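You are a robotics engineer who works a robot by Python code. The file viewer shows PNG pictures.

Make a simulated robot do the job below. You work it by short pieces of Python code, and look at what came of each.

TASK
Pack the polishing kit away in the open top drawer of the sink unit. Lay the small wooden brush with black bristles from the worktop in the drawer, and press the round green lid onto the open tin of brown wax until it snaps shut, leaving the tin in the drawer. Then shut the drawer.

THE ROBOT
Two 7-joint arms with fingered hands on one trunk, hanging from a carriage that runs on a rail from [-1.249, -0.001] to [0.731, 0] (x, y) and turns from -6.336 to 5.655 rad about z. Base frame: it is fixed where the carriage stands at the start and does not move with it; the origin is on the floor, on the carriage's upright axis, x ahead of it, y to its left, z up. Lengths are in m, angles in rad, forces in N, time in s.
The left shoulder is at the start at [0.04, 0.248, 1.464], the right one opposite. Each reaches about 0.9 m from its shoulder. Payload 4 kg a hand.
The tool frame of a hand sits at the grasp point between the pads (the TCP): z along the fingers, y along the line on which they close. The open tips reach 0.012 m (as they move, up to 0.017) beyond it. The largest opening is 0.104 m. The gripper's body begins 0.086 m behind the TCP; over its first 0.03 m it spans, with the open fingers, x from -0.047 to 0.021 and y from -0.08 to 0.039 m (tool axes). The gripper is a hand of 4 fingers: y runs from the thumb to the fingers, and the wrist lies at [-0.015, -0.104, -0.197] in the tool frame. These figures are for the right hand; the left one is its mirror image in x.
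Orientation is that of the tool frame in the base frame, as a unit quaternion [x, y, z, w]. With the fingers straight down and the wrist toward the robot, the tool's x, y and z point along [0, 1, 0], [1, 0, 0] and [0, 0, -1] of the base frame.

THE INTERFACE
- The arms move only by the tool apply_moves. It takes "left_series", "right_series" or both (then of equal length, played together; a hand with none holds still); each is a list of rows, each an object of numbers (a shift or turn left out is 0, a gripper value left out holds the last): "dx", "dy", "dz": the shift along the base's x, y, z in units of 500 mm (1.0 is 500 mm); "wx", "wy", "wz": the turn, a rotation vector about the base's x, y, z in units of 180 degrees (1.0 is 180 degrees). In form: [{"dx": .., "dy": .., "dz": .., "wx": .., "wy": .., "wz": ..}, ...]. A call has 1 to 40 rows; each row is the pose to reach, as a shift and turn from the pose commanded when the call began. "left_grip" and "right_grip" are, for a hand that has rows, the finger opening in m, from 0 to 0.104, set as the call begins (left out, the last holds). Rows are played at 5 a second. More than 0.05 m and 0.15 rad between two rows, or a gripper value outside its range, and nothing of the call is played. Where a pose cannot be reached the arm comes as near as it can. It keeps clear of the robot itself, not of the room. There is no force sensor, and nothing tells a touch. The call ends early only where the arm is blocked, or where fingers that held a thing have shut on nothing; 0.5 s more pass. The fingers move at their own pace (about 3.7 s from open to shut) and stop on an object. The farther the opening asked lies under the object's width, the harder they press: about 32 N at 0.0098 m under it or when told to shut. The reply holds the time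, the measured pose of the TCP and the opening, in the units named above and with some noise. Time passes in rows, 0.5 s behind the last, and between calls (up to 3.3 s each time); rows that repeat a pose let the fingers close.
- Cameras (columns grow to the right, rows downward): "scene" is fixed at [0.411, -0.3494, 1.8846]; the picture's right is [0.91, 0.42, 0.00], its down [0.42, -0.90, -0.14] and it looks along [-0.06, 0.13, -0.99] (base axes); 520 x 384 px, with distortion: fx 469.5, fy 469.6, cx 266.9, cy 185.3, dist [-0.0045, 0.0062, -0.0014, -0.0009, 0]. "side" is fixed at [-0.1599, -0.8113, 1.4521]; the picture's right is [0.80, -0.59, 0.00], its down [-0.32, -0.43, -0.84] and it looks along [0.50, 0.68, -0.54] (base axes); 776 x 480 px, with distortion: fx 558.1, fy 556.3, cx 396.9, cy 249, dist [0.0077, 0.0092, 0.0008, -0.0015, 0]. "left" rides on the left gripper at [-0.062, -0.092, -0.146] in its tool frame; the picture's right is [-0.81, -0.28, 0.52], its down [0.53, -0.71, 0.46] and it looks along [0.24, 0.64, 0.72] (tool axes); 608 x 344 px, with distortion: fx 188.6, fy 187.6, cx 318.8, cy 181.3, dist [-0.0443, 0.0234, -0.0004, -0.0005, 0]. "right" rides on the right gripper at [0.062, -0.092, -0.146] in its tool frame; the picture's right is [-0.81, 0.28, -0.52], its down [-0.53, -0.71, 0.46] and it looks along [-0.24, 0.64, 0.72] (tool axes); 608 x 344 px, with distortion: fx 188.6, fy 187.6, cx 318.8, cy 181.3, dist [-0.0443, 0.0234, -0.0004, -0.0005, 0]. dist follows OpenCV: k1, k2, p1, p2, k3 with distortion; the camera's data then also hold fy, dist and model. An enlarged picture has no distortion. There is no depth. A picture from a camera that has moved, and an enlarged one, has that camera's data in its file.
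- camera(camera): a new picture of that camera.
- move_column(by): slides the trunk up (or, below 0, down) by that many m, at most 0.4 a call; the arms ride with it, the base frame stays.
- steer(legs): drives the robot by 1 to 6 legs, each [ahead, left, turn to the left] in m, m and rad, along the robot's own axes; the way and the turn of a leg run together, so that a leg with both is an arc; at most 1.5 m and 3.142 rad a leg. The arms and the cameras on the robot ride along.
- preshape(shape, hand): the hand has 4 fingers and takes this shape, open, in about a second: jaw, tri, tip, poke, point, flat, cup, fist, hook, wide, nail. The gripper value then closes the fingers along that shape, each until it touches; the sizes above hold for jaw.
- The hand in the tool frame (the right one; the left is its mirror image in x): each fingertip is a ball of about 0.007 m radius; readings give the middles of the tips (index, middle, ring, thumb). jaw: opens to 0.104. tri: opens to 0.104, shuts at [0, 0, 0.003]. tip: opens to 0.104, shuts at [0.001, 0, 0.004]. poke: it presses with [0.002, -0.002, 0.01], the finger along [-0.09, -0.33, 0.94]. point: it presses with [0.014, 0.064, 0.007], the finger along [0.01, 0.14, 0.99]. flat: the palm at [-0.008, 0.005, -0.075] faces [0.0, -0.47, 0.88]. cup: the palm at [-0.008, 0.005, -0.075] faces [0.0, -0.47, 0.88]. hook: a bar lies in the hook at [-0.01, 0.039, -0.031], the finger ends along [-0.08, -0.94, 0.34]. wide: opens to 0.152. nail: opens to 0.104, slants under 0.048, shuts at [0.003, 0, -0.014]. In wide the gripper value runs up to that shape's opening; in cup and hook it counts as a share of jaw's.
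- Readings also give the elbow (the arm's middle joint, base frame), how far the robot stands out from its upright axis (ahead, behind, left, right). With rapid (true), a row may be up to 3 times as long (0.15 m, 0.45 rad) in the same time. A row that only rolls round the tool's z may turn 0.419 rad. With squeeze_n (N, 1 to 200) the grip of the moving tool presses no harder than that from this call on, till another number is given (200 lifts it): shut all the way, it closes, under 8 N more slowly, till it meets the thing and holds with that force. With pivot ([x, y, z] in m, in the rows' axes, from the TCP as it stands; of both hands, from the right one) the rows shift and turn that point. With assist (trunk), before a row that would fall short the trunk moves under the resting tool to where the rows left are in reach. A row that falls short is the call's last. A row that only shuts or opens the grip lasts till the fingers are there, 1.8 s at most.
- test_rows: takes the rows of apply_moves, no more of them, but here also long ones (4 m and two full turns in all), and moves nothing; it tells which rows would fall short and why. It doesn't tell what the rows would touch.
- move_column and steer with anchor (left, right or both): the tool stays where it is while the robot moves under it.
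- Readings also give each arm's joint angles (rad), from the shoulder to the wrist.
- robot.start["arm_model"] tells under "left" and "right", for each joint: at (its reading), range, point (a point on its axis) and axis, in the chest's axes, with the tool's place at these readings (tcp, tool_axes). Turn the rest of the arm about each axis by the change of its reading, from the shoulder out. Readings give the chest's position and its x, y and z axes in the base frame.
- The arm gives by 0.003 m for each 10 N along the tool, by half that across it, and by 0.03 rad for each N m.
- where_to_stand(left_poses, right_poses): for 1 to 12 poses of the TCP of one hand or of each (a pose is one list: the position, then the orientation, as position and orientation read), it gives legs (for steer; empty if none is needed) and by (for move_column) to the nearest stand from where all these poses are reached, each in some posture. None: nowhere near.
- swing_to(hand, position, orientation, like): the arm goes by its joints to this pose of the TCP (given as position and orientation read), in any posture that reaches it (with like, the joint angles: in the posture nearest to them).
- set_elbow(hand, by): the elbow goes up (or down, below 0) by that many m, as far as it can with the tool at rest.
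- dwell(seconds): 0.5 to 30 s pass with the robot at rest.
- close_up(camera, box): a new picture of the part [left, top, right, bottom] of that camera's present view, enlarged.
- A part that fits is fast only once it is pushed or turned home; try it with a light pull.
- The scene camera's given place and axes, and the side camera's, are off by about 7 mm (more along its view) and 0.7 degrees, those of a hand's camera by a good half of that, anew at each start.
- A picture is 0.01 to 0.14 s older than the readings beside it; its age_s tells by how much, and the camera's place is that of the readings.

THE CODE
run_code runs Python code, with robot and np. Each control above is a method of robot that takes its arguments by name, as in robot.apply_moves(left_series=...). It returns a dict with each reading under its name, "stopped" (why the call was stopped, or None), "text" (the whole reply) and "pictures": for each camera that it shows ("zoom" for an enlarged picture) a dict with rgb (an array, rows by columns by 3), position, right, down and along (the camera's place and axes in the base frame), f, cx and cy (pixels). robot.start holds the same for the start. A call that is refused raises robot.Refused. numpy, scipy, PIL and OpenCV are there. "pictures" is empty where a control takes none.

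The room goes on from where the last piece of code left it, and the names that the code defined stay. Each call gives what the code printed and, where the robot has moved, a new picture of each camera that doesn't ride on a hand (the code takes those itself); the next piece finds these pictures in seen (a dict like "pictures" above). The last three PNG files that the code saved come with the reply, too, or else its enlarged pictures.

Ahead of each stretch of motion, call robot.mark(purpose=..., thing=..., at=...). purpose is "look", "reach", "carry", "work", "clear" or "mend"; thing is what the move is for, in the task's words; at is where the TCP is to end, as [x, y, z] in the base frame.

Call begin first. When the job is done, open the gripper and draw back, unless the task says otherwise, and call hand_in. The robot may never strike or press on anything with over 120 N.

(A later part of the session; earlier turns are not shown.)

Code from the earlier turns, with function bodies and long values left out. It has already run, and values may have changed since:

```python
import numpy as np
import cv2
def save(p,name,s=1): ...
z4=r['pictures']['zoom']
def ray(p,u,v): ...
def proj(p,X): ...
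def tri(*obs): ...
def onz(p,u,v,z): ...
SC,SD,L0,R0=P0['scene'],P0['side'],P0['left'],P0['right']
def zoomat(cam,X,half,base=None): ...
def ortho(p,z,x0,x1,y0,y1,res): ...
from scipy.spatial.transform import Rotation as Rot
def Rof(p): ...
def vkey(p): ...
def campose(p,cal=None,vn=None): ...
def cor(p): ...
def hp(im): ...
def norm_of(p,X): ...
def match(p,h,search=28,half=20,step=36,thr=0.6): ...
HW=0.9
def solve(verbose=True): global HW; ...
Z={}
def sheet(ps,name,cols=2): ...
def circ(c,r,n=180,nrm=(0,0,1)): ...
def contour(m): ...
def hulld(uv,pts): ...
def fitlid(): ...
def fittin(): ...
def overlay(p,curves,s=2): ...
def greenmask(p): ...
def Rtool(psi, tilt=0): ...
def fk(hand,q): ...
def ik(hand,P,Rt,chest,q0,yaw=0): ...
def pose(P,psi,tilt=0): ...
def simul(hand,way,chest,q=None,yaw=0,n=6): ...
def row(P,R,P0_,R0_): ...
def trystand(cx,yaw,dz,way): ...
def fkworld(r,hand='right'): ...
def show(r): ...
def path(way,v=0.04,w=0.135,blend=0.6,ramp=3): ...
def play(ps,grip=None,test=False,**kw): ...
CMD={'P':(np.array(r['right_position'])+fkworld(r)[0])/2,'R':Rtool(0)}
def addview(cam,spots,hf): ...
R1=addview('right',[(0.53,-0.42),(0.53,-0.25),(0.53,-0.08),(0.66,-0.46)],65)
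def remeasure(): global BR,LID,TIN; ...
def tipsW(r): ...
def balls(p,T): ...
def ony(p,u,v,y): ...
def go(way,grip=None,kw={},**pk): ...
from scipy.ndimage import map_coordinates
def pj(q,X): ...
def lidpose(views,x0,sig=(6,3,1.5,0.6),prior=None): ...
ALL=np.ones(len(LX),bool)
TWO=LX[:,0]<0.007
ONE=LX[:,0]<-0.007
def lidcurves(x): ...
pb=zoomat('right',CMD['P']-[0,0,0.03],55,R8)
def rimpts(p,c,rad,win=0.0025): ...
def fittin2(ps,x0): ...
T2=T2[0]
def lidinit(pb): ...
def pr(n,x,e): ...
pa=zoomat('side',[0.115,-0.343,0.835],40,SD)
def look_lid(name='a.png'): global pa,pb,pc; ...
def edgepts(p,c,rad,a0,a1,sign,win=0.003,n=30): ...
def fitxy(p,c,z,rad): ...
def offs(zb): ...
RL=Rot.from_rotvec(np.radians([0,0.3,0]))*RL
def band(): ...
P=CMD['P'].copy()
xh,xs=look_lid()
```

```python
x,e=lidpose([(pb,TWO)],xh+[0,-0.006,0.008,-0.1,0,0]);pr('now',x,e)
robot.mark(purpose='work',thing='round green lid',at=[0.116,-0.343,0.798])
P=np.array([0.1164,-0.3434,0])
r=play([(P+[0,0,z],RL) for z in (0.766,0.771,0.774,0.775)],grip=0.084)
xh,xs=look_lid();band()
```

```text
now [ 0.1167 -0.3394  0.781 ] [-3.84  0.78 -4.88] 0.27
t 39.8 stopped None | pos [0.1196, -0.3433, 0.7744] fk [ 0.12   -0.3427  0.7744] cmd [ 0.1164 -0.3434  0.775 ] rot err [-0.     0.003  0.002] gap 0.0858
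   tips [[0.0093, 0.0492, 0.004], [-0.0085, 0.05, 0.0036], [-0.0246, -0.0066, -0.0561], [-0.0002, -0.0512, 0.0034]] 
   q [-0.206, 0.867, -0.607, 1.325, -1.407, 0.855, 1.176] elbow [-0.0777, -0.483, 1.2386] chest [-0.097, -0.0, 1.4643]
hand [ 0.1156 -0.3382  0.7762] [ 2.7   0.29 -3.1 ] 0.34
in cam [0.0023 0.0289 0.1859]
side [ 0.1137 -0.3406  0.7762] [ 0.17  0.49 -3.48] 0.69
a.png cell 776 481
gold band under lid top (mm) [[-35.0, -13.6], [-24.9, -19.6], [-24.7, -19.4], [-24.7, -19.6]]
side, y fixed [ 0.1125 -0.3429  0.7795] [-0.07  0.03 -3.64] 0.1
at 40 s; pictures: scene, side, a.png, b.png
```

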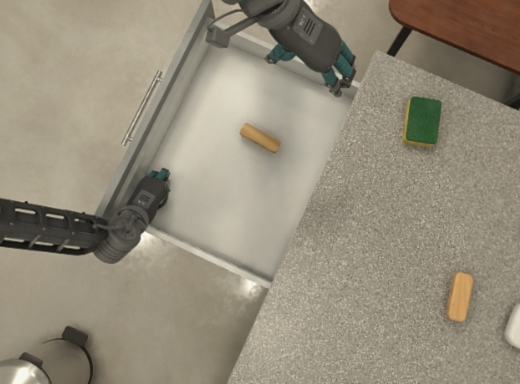

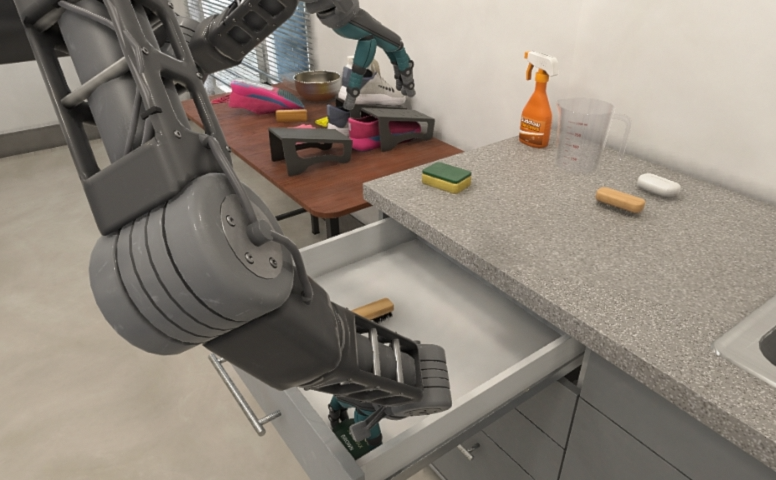

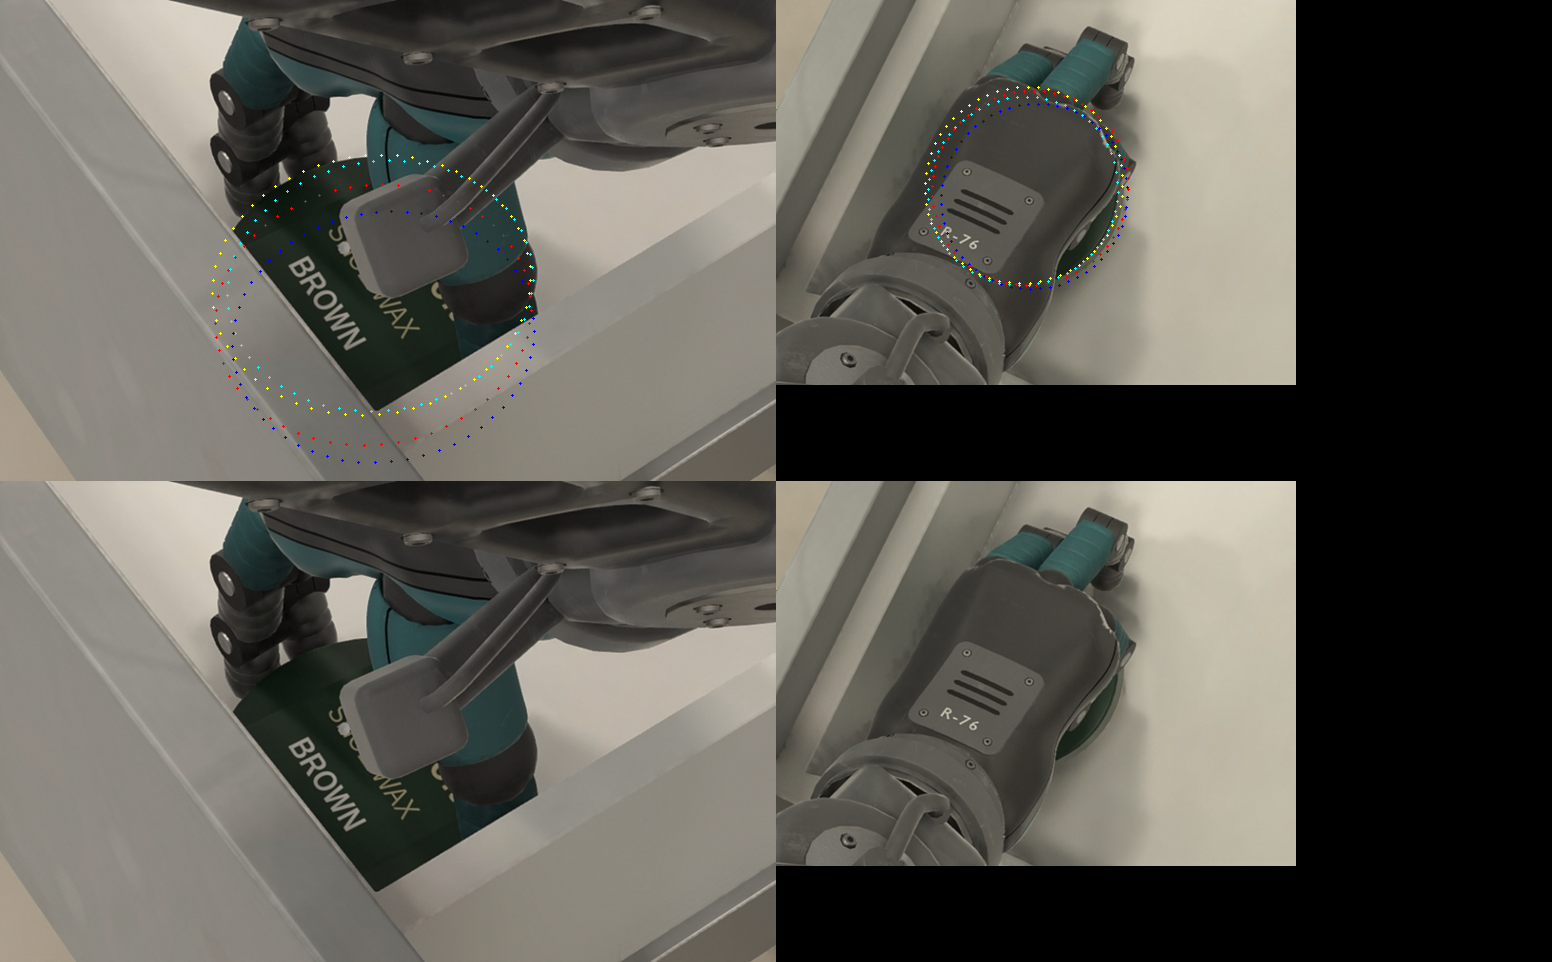

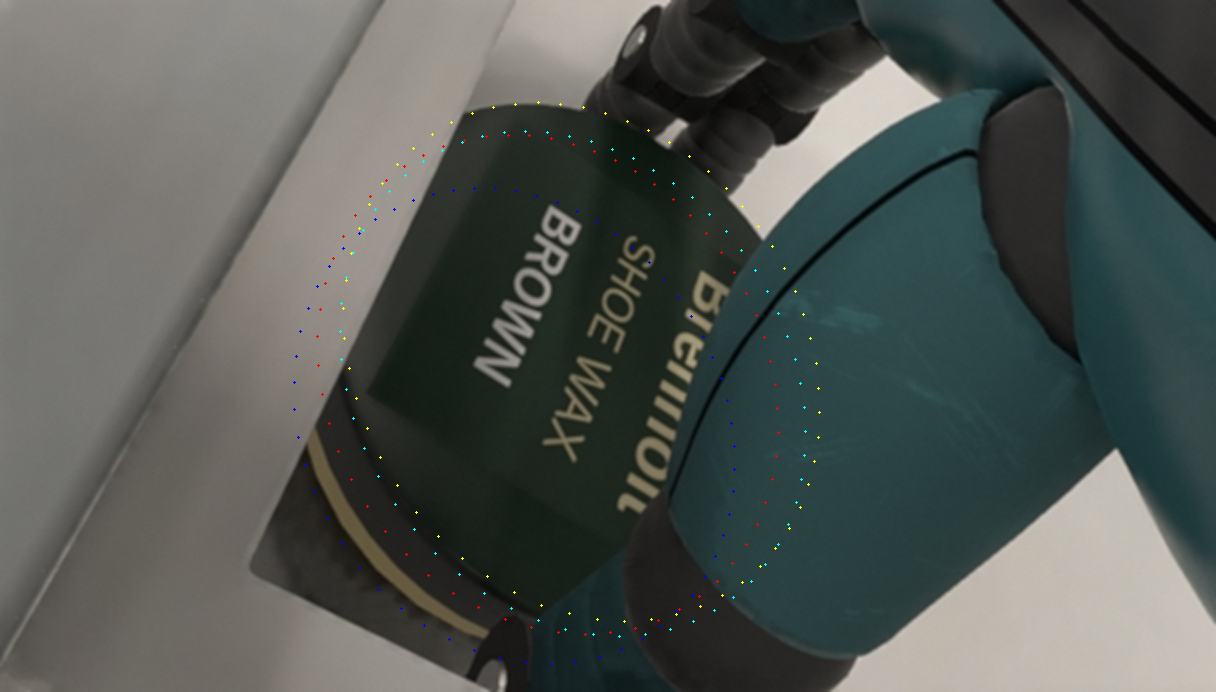

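```python
robot.mark(purpose='work',thing='round green lid',at=[0.116,-0.343,0.790])
P=np.array([0.1135,-0.3432,0.7808])
r=play([((CMD['P']+P)/2,RL),(P,RL)])
r=play([(P,RL)],grip=0.0,squeeze_n=10)
xh,xs=look_lid();band();save(pb,'c.png',2)
r=play([(P+d,RL) for d in ([0.0005,0,0.002],[0.0015,0,0.005],[0.0025,0,0.008],[0.003,0,0.010])])
xh,xs=look_lid();band()
```

```text
t 40.7 stopped None | pos [0.1156, -0.3429, 0.7805] fk [ 0.1167 -0.3445  0.7797] cmd [ 0.1135 -0.3432  0.7808] rot err [-0.     0.005  0.002] gap 0.085
   tips [[0.0093, 0.0492, 0.004], [-0.009, 0.0483, 0.0041], [-0.0245, -0.0072, -0.0547], [-0.0002, -0.0512, 0.0034]] 
   q [-0.237, 0.878, -0.576, 1.358, -1.424, 0.86, 1.194] elbow [-0.0836, -0.4873, 1.2431] chest [-0.0972, -0.0003, 1.4636]
t 42.0 stopped None | pos [0.1157, -0.3428, 0.7805] fk [ 0.117  -0.3428  0.7799] cmd [ 0.1135 -0.3432  0.7808] rot err [-0.     0.003  0.002] gap 0.0753
   tips [[0.0072, 0.0439, 0.0035], [-0.0096, 0.0444, 0.0037], [-0.0253, -0.0069, -0.062], [-0.0008, -0.0446, 0.003]] 
   q [-0.237, 0.876, -0.576, 1.36, -1.426, 0.86, 1.194] elbow [-0.0836, -0.4873, 1.2431] chest [-0.0972, -0.0003, 1.4636]
hand [ 0.1147 -0.3417  0.78  ] [ 0.61  0.46 -3.78] 0.18
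in cam [0.0015 0.0329 0.185 ]
side [ 0.1123 -0.3438  0.78  ] [ 0.11  0.58 -3.87] 0.67
a.png cell 776 481
gold band under lid top (mm) [[-24.5, -6.7], [-22.3, -17.3], [-22.1, -17.1], [-22.0, -17.2]]
side, y fixed [ 0.1129 -0.3429  0.7788] [ 0.19  0.03 -3.99] 0.11
t 43.2 stopped None | pos [0.1183, -0.3436, 0.79] fk [ 0.1197 -0.3435  0.7905] cmd [ 0.1165 -0.3432  0.7908] rot err [-0.     0.003  0.002] gap 0.0754
   tips [[0.0072, 0.0439, 0.0035], [-0.0096, 0.0444, 0.0037], [-0.0251, -0.0043, -0.0648], [-0.0008, -0.0446, 0.003]] 
   q [-0.246, 0.904, -0.571, 1.4, -1.422, 0.86, 1.222] elbow [-0.0858, -0.4919, 1.2498] chest [-0.0973, -0.0003, 1.4636]
hand [ 0.1175 -0.3422  0.7899] [ 0.67  1.91 -3.68] 0.22
in cam [0.0015 0.0332 0.185 ]
side [ 0.1158 -0.344   0.7899] [ 0.02  1.67 -3.94] 0.48
a.png cell 776 481
gold band under lid top (mm) [[-22.9, -17.5], [-22.6, -16.9], [-22.2, -16.9], [-22.2, -17.0]]
side, y fixed [ 0.1164 -0.3429  0.7888] [ 0.19  0.13 -3.85] 0.12
at 43 s; pictures: scene, side, c.png, a.png, b.png
```

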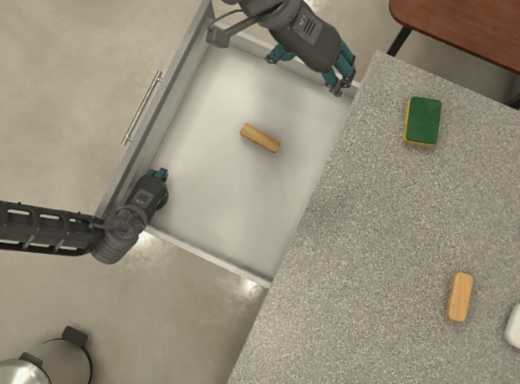

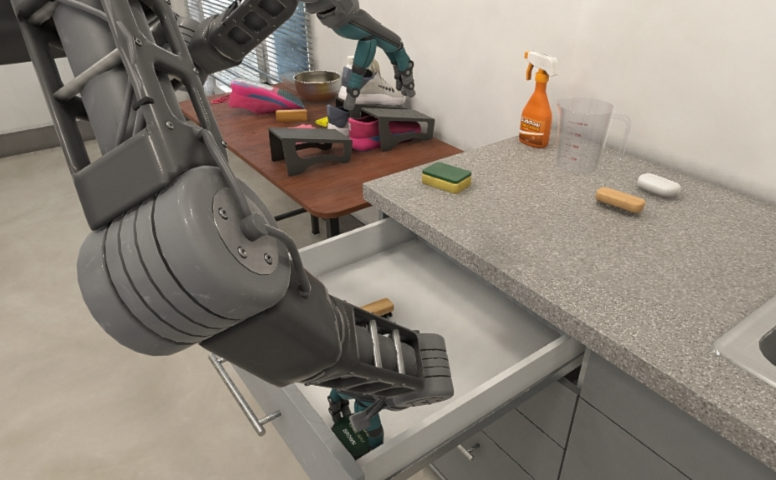

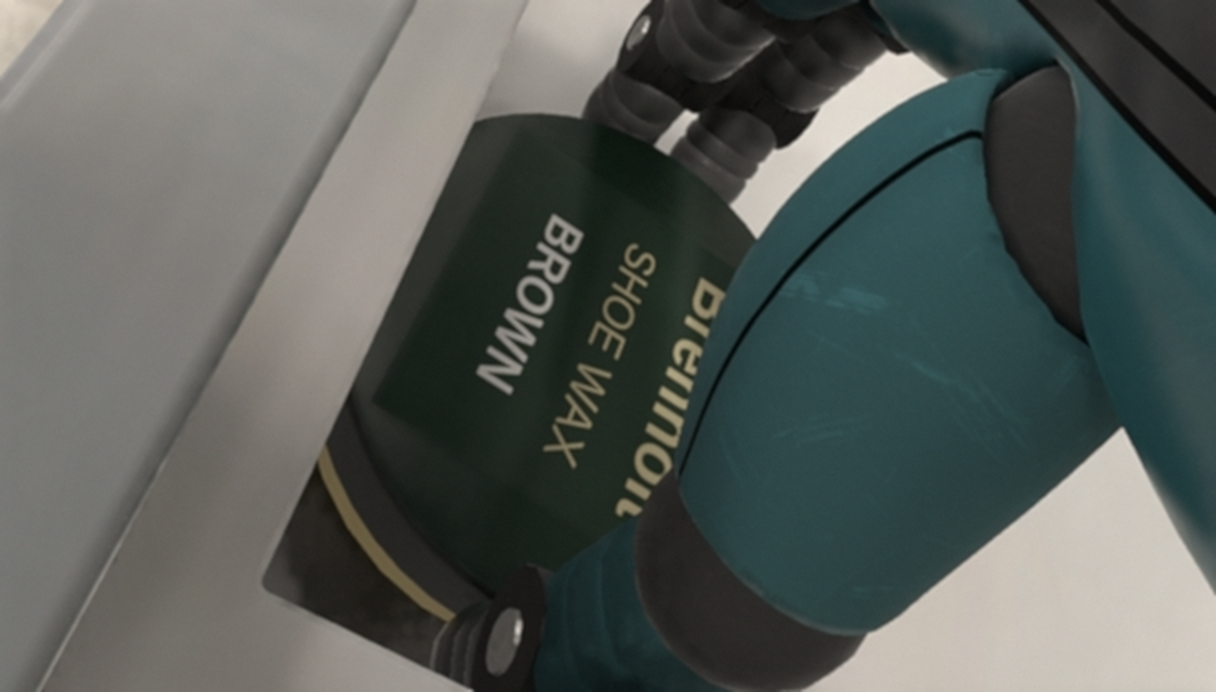

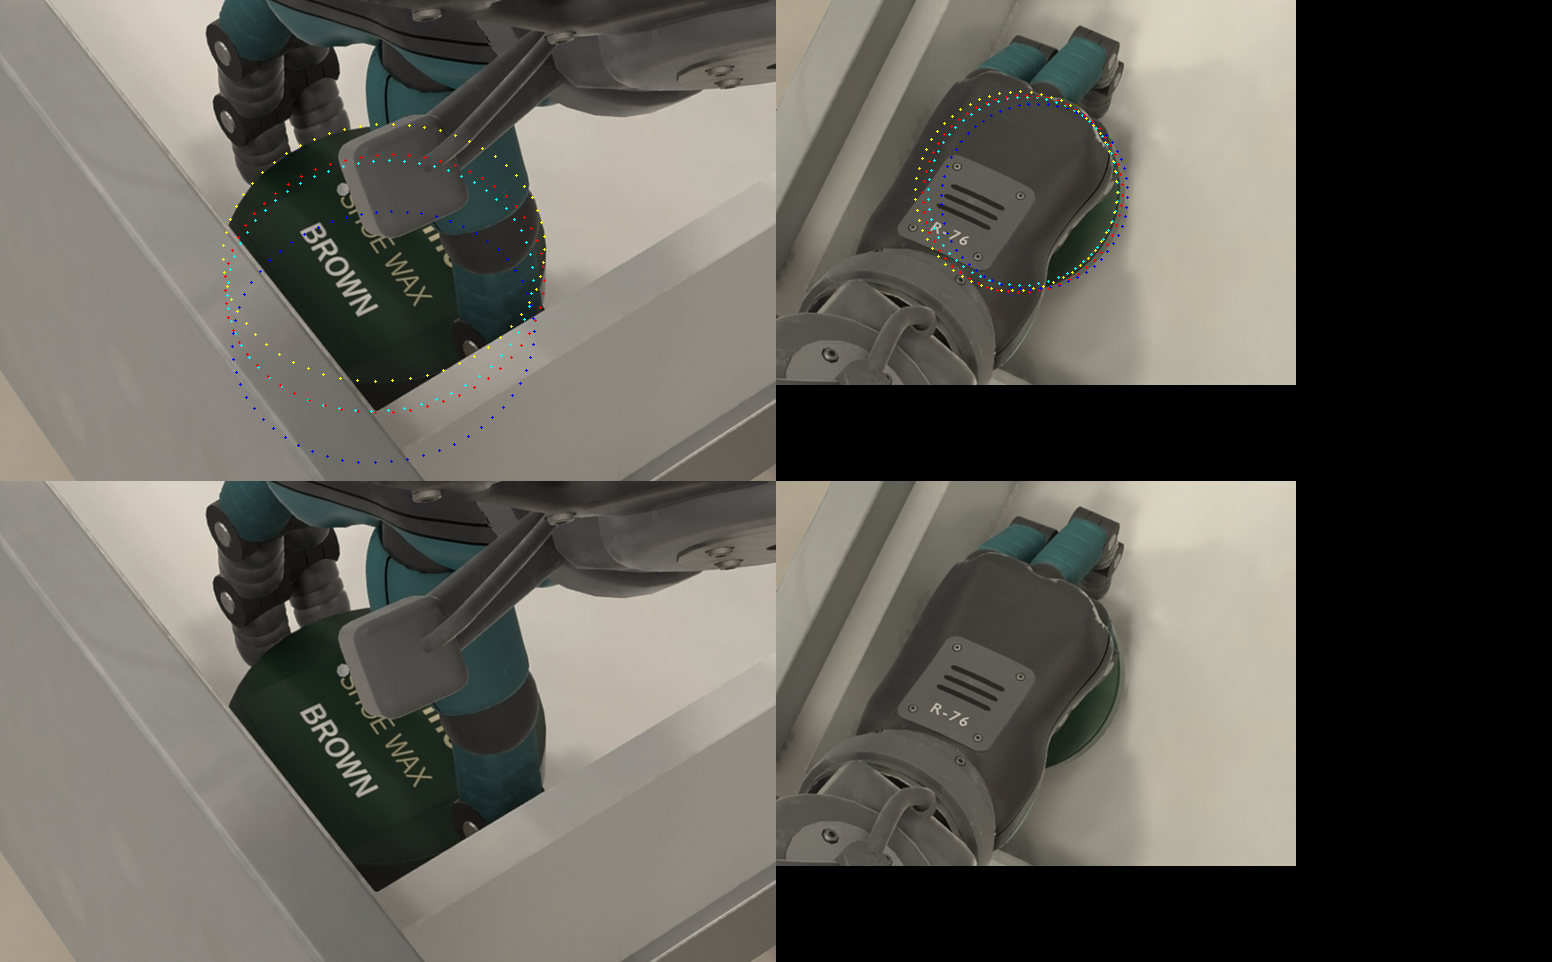

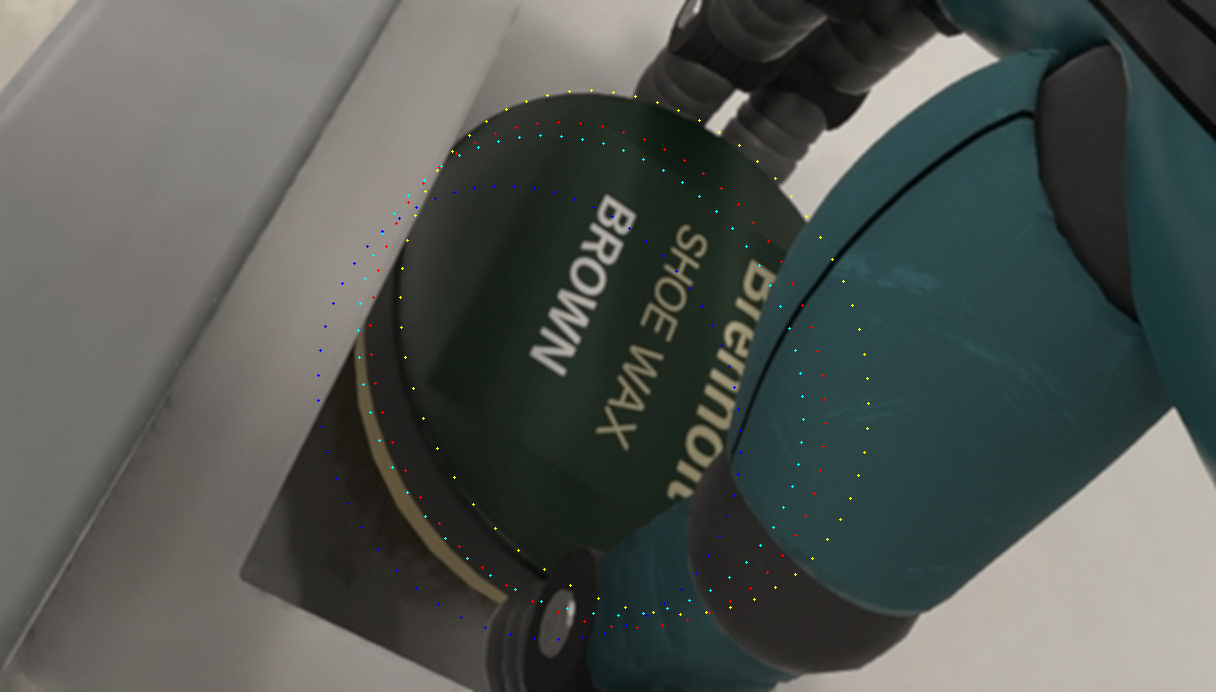

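```python
robot.mark(purpose='carry',thing='tin of brown wax',at=[0.117,-0.343,0.780])
P=np.array([0.1172,-0.343,0])
r=play([(P+[0,0,z],RL) for z in (0.788,0.784,0.7815,0.7802)])
robot.mark(purpose='clear',thing='tin of brown wax',at=[0.12,-0.338,0.84])
r=play([(CMD['P'],RL)],grip=0.084)
r=go([(P+[0,0,0.80],RL),([0.12,-0.338,0.84],RL)],v=0.025,ramp=2)
R9=robot.camera(camera='right')['pictures']['right'];R9['cam']='right'
pa=zoomat('side',[0.115,-0.343,0.80],45,SD);pb=zoomat('right',[0.115,-0.343,0.785],50,R9)
ph=zoomat('right',[0.005,-0.168,0.796],40,R9);ps2=zoomat('side',[0.46,-0.36,0.72],75,SD)
sheet([pa,pb,ph,ps2],'a.png')
hs=zoomat('scene',[0.005,-0.168,0.796],45,SC);hd=zoomat('side',[0.005,-0.168,0.796],55,SD);sheet([hs,hd],'b.png')
```

```text
t 44.4 stopped None | pos [0.1184, -0.3428, 0.7809] fk [ 0.1187 -0.343   0.78  ] cmd [ 0.1172 -0.343   0.7802] rot err [-0.     0.003  0.002] gap 0.0754
   tips [[0.0072, 0.0439, 0.0035], [-0.0096, 0.0444, 0.0037], [-0.0251, -0.0043, -0.0648], [-0.0008, -0.0446, 0.003]] 
   q [-0.229, 0.874, -0.579, 1.353, -1.422, 0.866, 1.194] elbow [-0.0826, -0.4895, 1.2425] chest [-0.0972, -0.0004, 1.4637]
t 45.7 stopped None | pos [0.1184, -0.3428, 0.7807] fk [ 0.1184 -0.3437  0.7794] cmd [ 0.1172 -0.343   0.7802] rot err [-0.     0.003  0.002] gap 0.0831
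   tips [[0.0095, 0.0488, 0.0037], [-0.0094, 0.0494, 0.0037], [-0.0246, -0.0066, -0.0557], [-0.0002, -0.0493, 0.0025]] 
   q [-0.229, 0.874, -0.579, 1.351, -1.422, 0.866, 1.192] elbow [-0.0826, -0.4895, 1.2425] chest [-0.0972, -0.0003, 1.4636]
t 46.9 stopped None | pos [0.1212, -0.3388, 0.8397] fk [ 0.1205 -0.339   0.8395] cmd [ 0.12  -0.338  0.84 ] rot err [-0.002  0.003  0.002] gap 0.0831
   tips [[0.0095, 0.0488, 0.0037], [-0.0094, 0.0494, 0.0037], [-0.0246, -0.0066, -0.0557], [-0.0002, -0.0493, 0.0025]] 
   q [-0.318, 1.045, -0.545, 1.607, -1.408, 0.819, 1.351] elbow [-0.0878, -0.5216, 1.2873] chest [-0.0972, -0.0003, 1.4636]
a.png cell 776 481
b.png cell 776 481
at 47 s; pictures: scene, side, a.png, b.png
```

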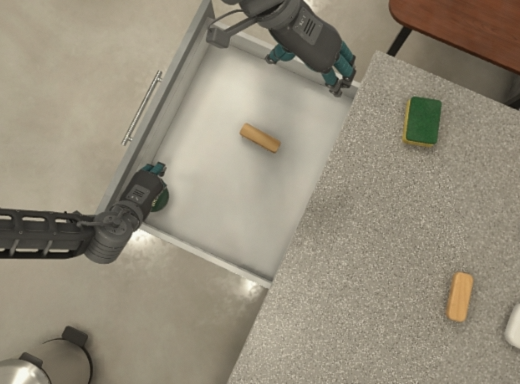

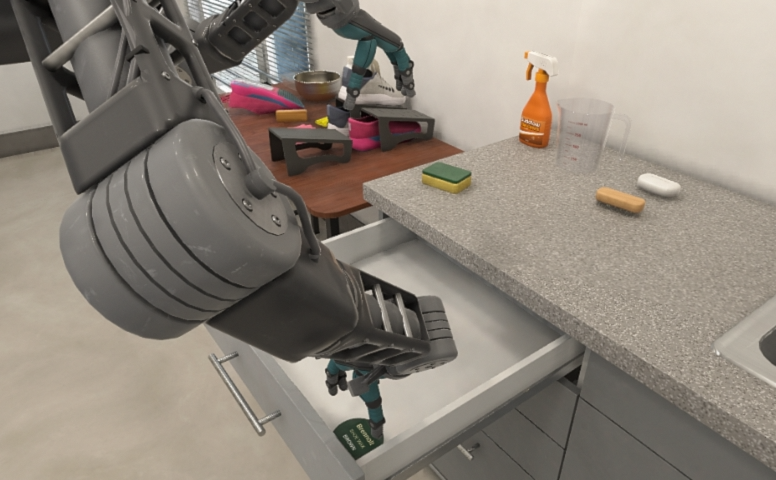

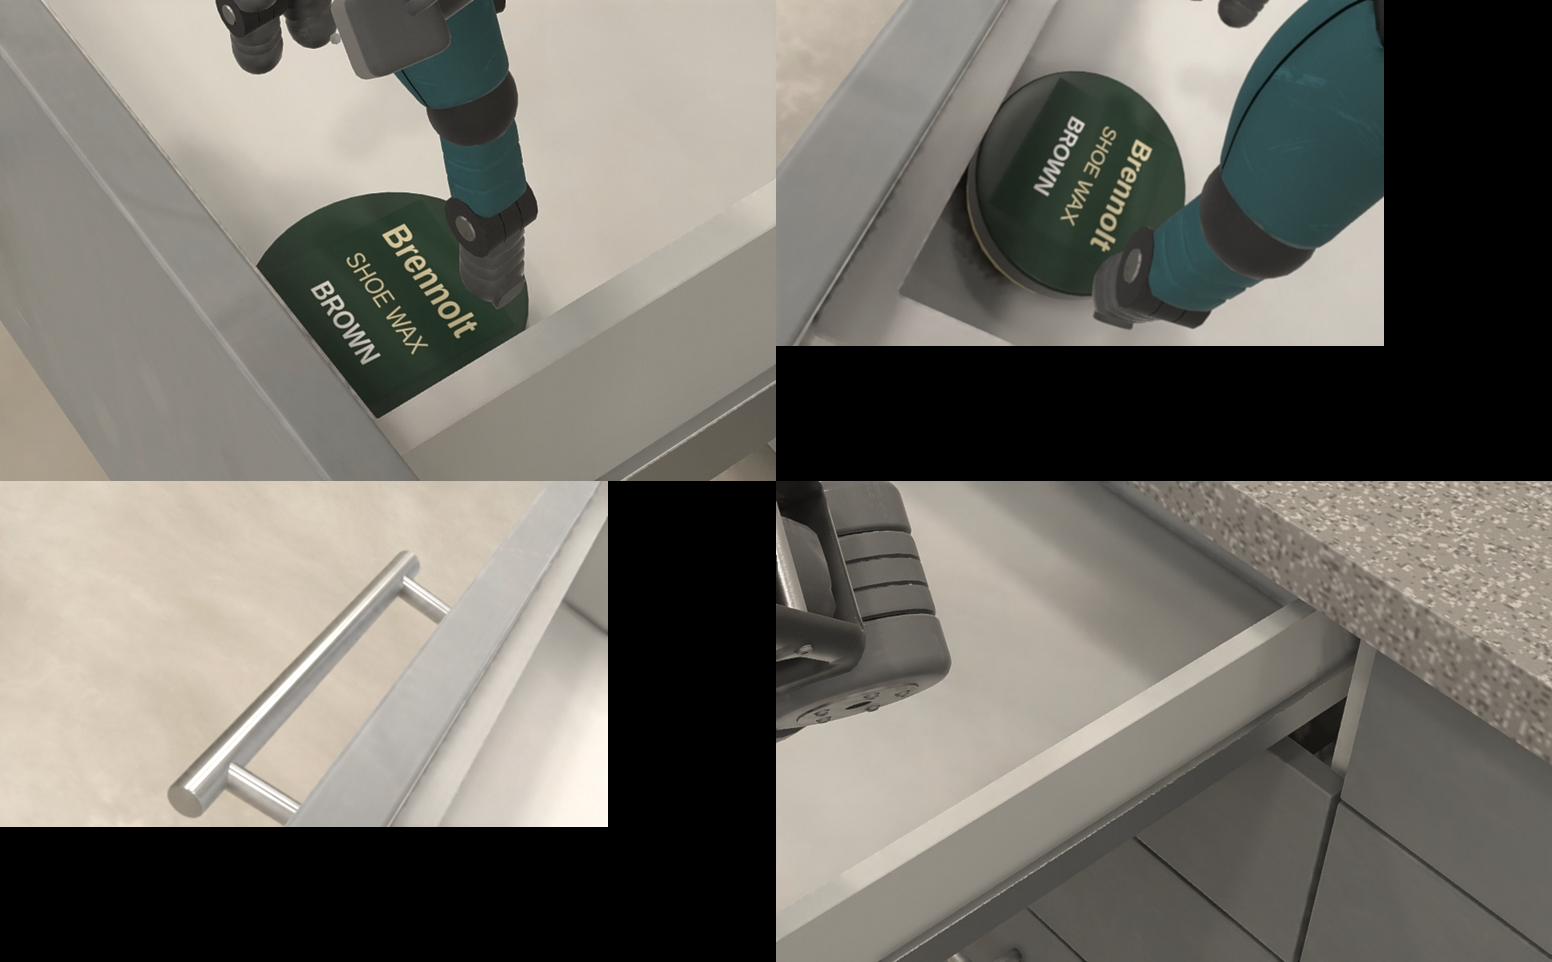

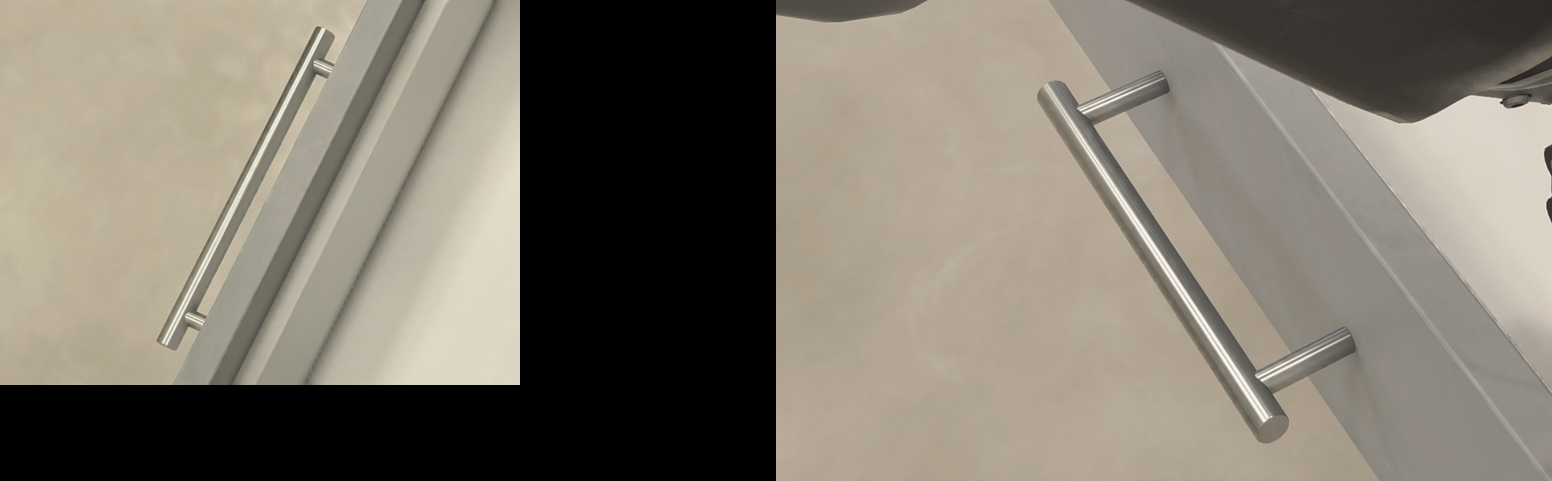

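```python
print('near',tri((cor(hs),166,346),(cor(hd),1273-776,429),(cor(ph),185,802-481)),'far',tri((cor(hs),325,31),(cor(hd),1051-776,93),(cor(ph),409,562-481)))
pc_=tri((cor(z4),6,340),(cor(Z['tin_sd']),1215-776,447))[0];print('panel inner corner',pc_,'outer edge',onz(cor(hd),1370-776,240,pc_[2]))
for y in (-0.4535,-0.452,-0.450): print('2nd drawer corner outer',ony(ps2,1332-776,797-481,y),'next front',ony(ps2,1375-776,655-481,y-0.003))
print('worktop edge',onz(cor(ps2),1400-776,598-481,HW),onz(cor(R1),250,93.5,HW))
RD=Rtool(0,25)
way=[([0.115,-0.32,0.905],Rtool(78,3)),([-0.035,-0.2,0.905],Rtool(15,21)),([-0.055,-0.168,0.84],RD),([-0.05,-0.168,0.772],RD)]
ps=path(way,v=0.036,blend=0.8);play(ps,test=True)
play(ps+[(np.array([x,-0.168,0.772]),RD) for x in np.linspace(0,0.45,10)],test=True)
for P,R in ps: print(P.round(3),end=' ')
```

```text
near (array([ 0.0052, -0.2649,  0.7948]), [0.0007, 0.0016, 0.0021]) far (array([ 0.0046, -0.0656,  0.7958]), [0.0002, 0.002, 0.0022])
panel inner corner [ 0.0605 -0.4527  0.8631] outer edge [ 0.0444 -0.2728  0.8631]
2nd drawer corner outer [ 0.4931 -0.4535  0.722 ] next front [ 0.4961 -0.4565  0.8252]
2nd drawer corner outer [ 0.4958 -0.452   0.719 ] next front [ 0.4988 -0.455   0.8226]
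2nd drawer corner outer [ 0.4994 -0.45    0.7151] next front [ 0.5025 -0.453   0.8191]
worktop edge [ 0.45   -0.4873  0.9082] [ 0.4554 -0.2145  0.9082]
17 every row is in reach
right fingertips at the last pose, as now bent (base frame): [[-0.002, -0.159, 0.789], [-0.002, -0.177, 0.789], [-0.078, -0.193, 0.819], [-0.092, -0.168, 0.748]]
27 every row is in reach
right fingertips at the last pose, as now bent (base frame): [[0.498, -0.159, 0.789], [0.498, -0.177, 0.789], [0.422, -0.193, 0.819], [0.408, -0.168, 0.748]]
[ 0.119 -0.335  0.851] [ 0.117 -0.329  0.871] [ 0.11  -0.318  0.894] [ 0.097 -0.306  0.904] [ 0.081 -0.292  0.905] [ 0.064 -0.279  0.905] [ 0.047 -0.265  0.905] [ 0.03  -0.252  0.905] [ 0.013 -0.238  0.905] [-0.004 -0.225  0.905] [-0.02  -0.211  0.903] [-0.035 -0.197  0.892] [-0.045 -0.183  0.869] [-0.051 -0.173  0.839] [-0.052 -0.169  0.806] [-0.051 -0.168  0.783] [-0.05  -0.168  0.772]
at 47 s; pictures: scene, side
```

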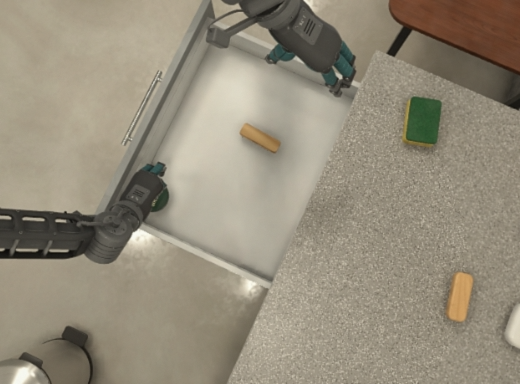

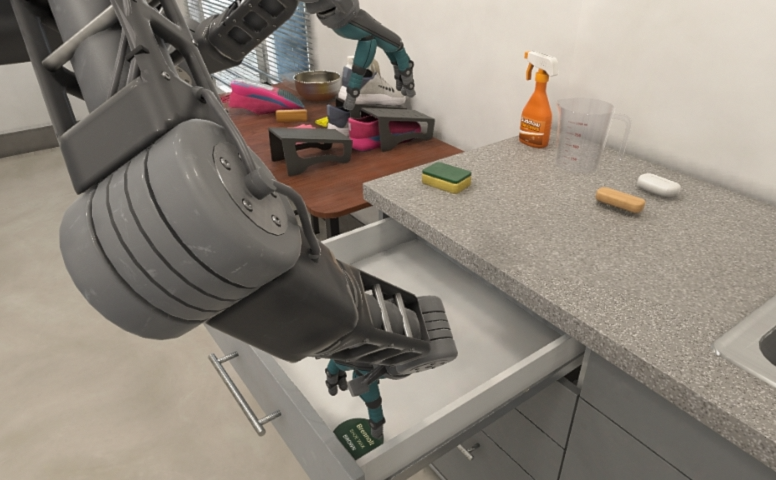

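```python
robot.mark(purpose='reach',thing='top drawer',at=[-0.04,-0.166,0.771])
way=[([0.115,-0.32,0.905],Rtool(78,3)),([-0.035,-0.2,0.905],Rtool(15,21)),([-0.052,-0.166,0.84],RD),([-0.04,-0.166,0.771],RD)]
r=go(way,grip=0.0,kw=dict(squeeze_n=20),v=0.036,blend=0.8)
R10=robot.camera(camera='right')['pictures']['right'];R10['cam']='right'
pa=zoomat('side',CMD['P']+[0,0,0.04],60,SD);pb=zoomat('right',CMD['P']+[0.02,0,0.03],70,R10);pc=zoomat('scene',CMD['P']+[0,0,0.03],36,SC)
sheet([pa,pb,pc,R10],'a.png')
```

```text
t 53.0 stopped None | pos [-0.0387, -0.1671, 0.7711] fk [-0.0383 -0.1675  0.7702] cmd [-0.04  -0.166  0.771] rot err [0.002 0.    0.002] gap 0.0
   tips [[0.009, 0.0029, 0.0044], [-0.0081, 0.0031, 0.0041], [-0.0252, -0.0056, -0.0621], [-0.0001, -0.0062, 0.0015]] 
   q [-0.63, 0.44, -0.967, 1.246, 1.244, 1.107, -0.691] elbow [-0.2226, -0.3609, 1.2081] chest [-0.0972, -0.0003, 1.464]
a.png cell 776 481
at 53 s; pictures: scene, side, a.png
```

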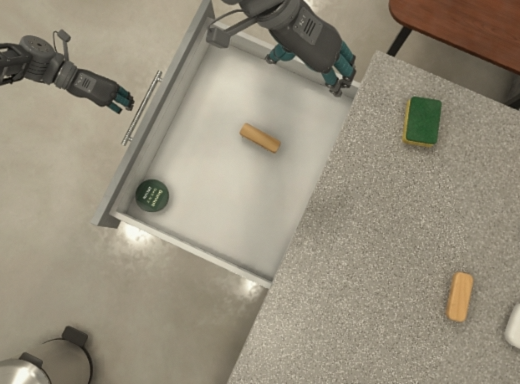

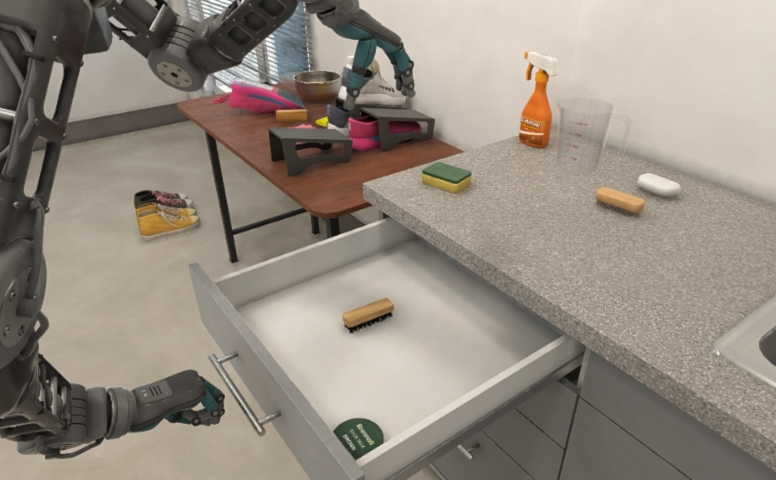

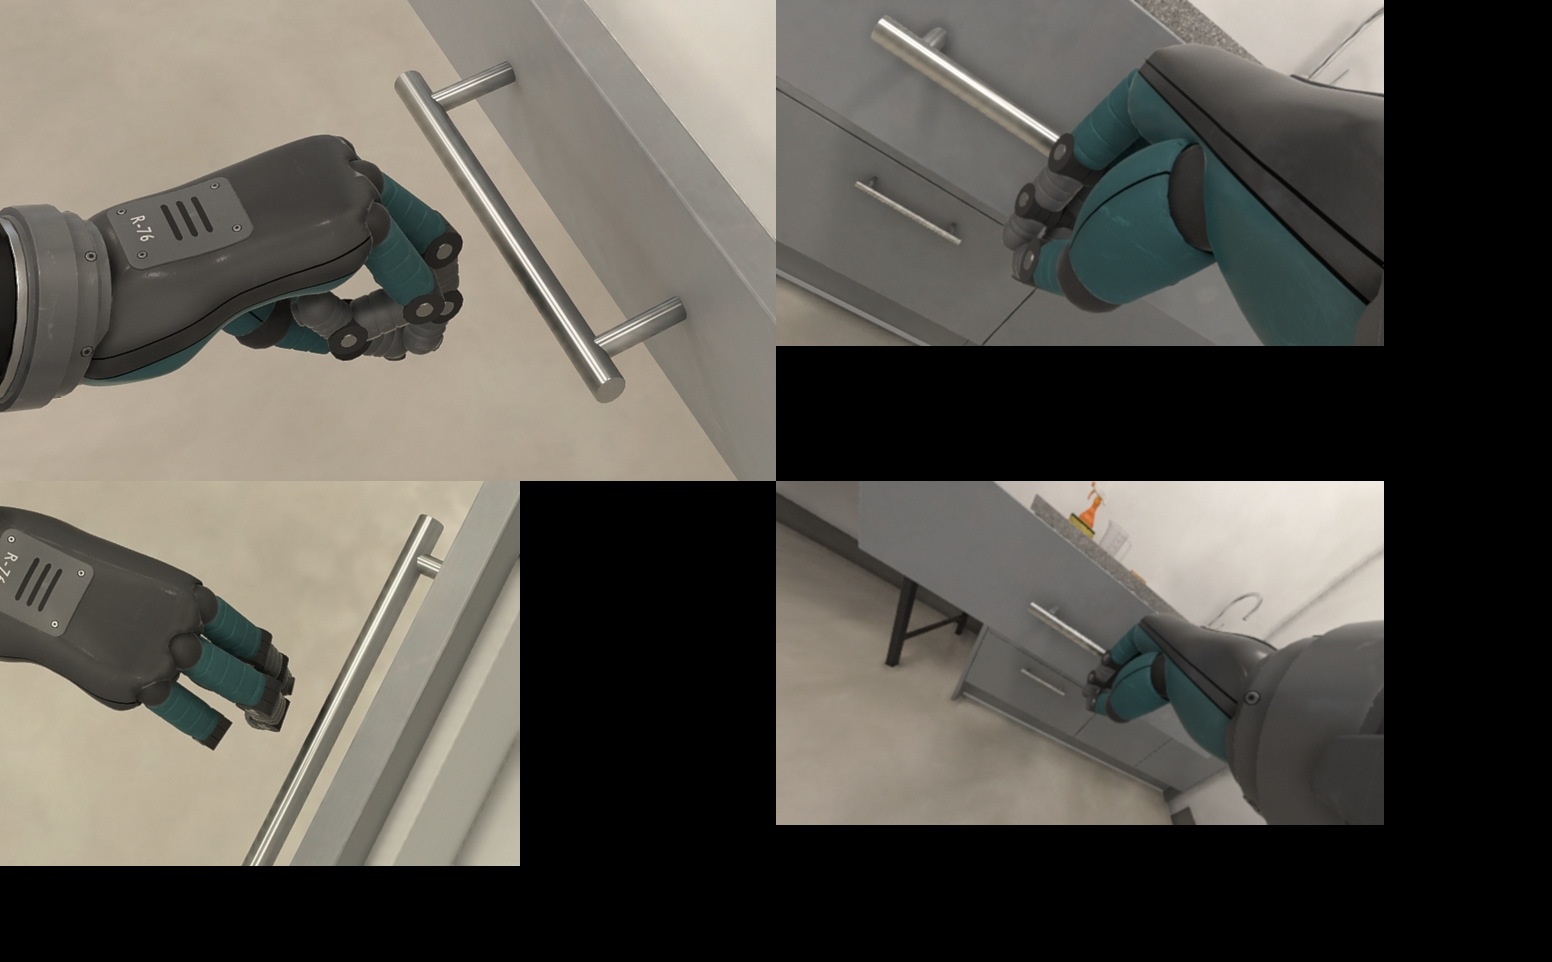

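```python
pip,dip=ony(pa,446,251,-0.183),ony(pa,448,307,-0.182);print('PIP',pip,'DIP',dip,'MCP',ony(pa,372,175,-0.176))
q1=zoomat('scene',[0.116,-0.343,0.779],32,SC);q2=zoomat('side',[0.116,-0.343,0.779],40,SD)
x,e=lidpose([(q1,ALL),(q2,ALL)],np.array([0.1165,-0.3425,0.779,0,0,-0.068]));pr('lid at rest',x,e);sheet([q1,q2],'b.png')
robot.mark(purpose='work',thing='top drawer',at=[0.438,-0.164,0.771])
st=[0.007,0.008,0.007,0.007,0.010,0.015,0.02]+[0.024]*14+[0.02,0.015,0.010,0.005]
xs_=CMD['P'][0]+np.cumsum(st);print(xs_[-1])
ps=[(np.array([x_,-0.166+0.004*(x_+0.04),0.771]),RD) for x_ in xs_]
txt=robot.test_rows(right_series=[row(P,R,CMD['P'],CMD['R']) for P,R in ps])['text'];print(txt)
if txt.startswith('every') and dip[2]<0.793<pip[2]:
    r=play(ps)
    R11=robot.camera(camera='right')['pictures']['right'];R11['cam']='right'
    pa=zoomat('side',CMD['P']+[0,0,0.04],55,SD);pb=zoomat('right',CMD['P']+[0.02,0,0.03],70,R11);pe=zoomat('side',[0.49,-0.452,0.76],45,SD)
    sheet([pa,pb,pe,R11],'a.png')
```

```text
PIP [-0.0225 -0.183   0.8107] DIP [-0.0264 -0.182   0.7817] MCP [-0.04   -0.176   0.8553]
lid at rest [ 0.1153 -0.3445  0.7791] [-0.18  0.09 -3.59] 0.19
b.png cell 776 481
0.42000000000000015
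every row is in reach
right fingertips at the last pose, as now bent (base frame): [[0.426, -0.155, 0.768], [0.426, -0.172, 0.768], [0.39, -0.189, 0.824], [0.417, -0.164, 0.766]]
t 58.5 stopped None | pos [0.4228, -0.1644, 0.7704] fk [ 0.4225 -0.1648  0.7688] cmd [ 0.42   -0.1642  0.771 ] rot err [0.001 0.002 0.002] gap 0.0
   tips [[0.009, 0.0029, 0.0044], [-0.0089, 0.002, 0.0027], [-0.0255, -0.0054, -0.0603], [-0.0001, -0.0062, 0.0015]] 
   q [0.157, 0.194, -0.712, 0.864, 1.585, 0.445, -0.988] elbow [0.0182, -0.2916, 1.1516] chest [-0.0969, 0.0011, 1.4637]
a.png cell 776 481
at 58 s; pictures: scene, side, b.png, a.png
```

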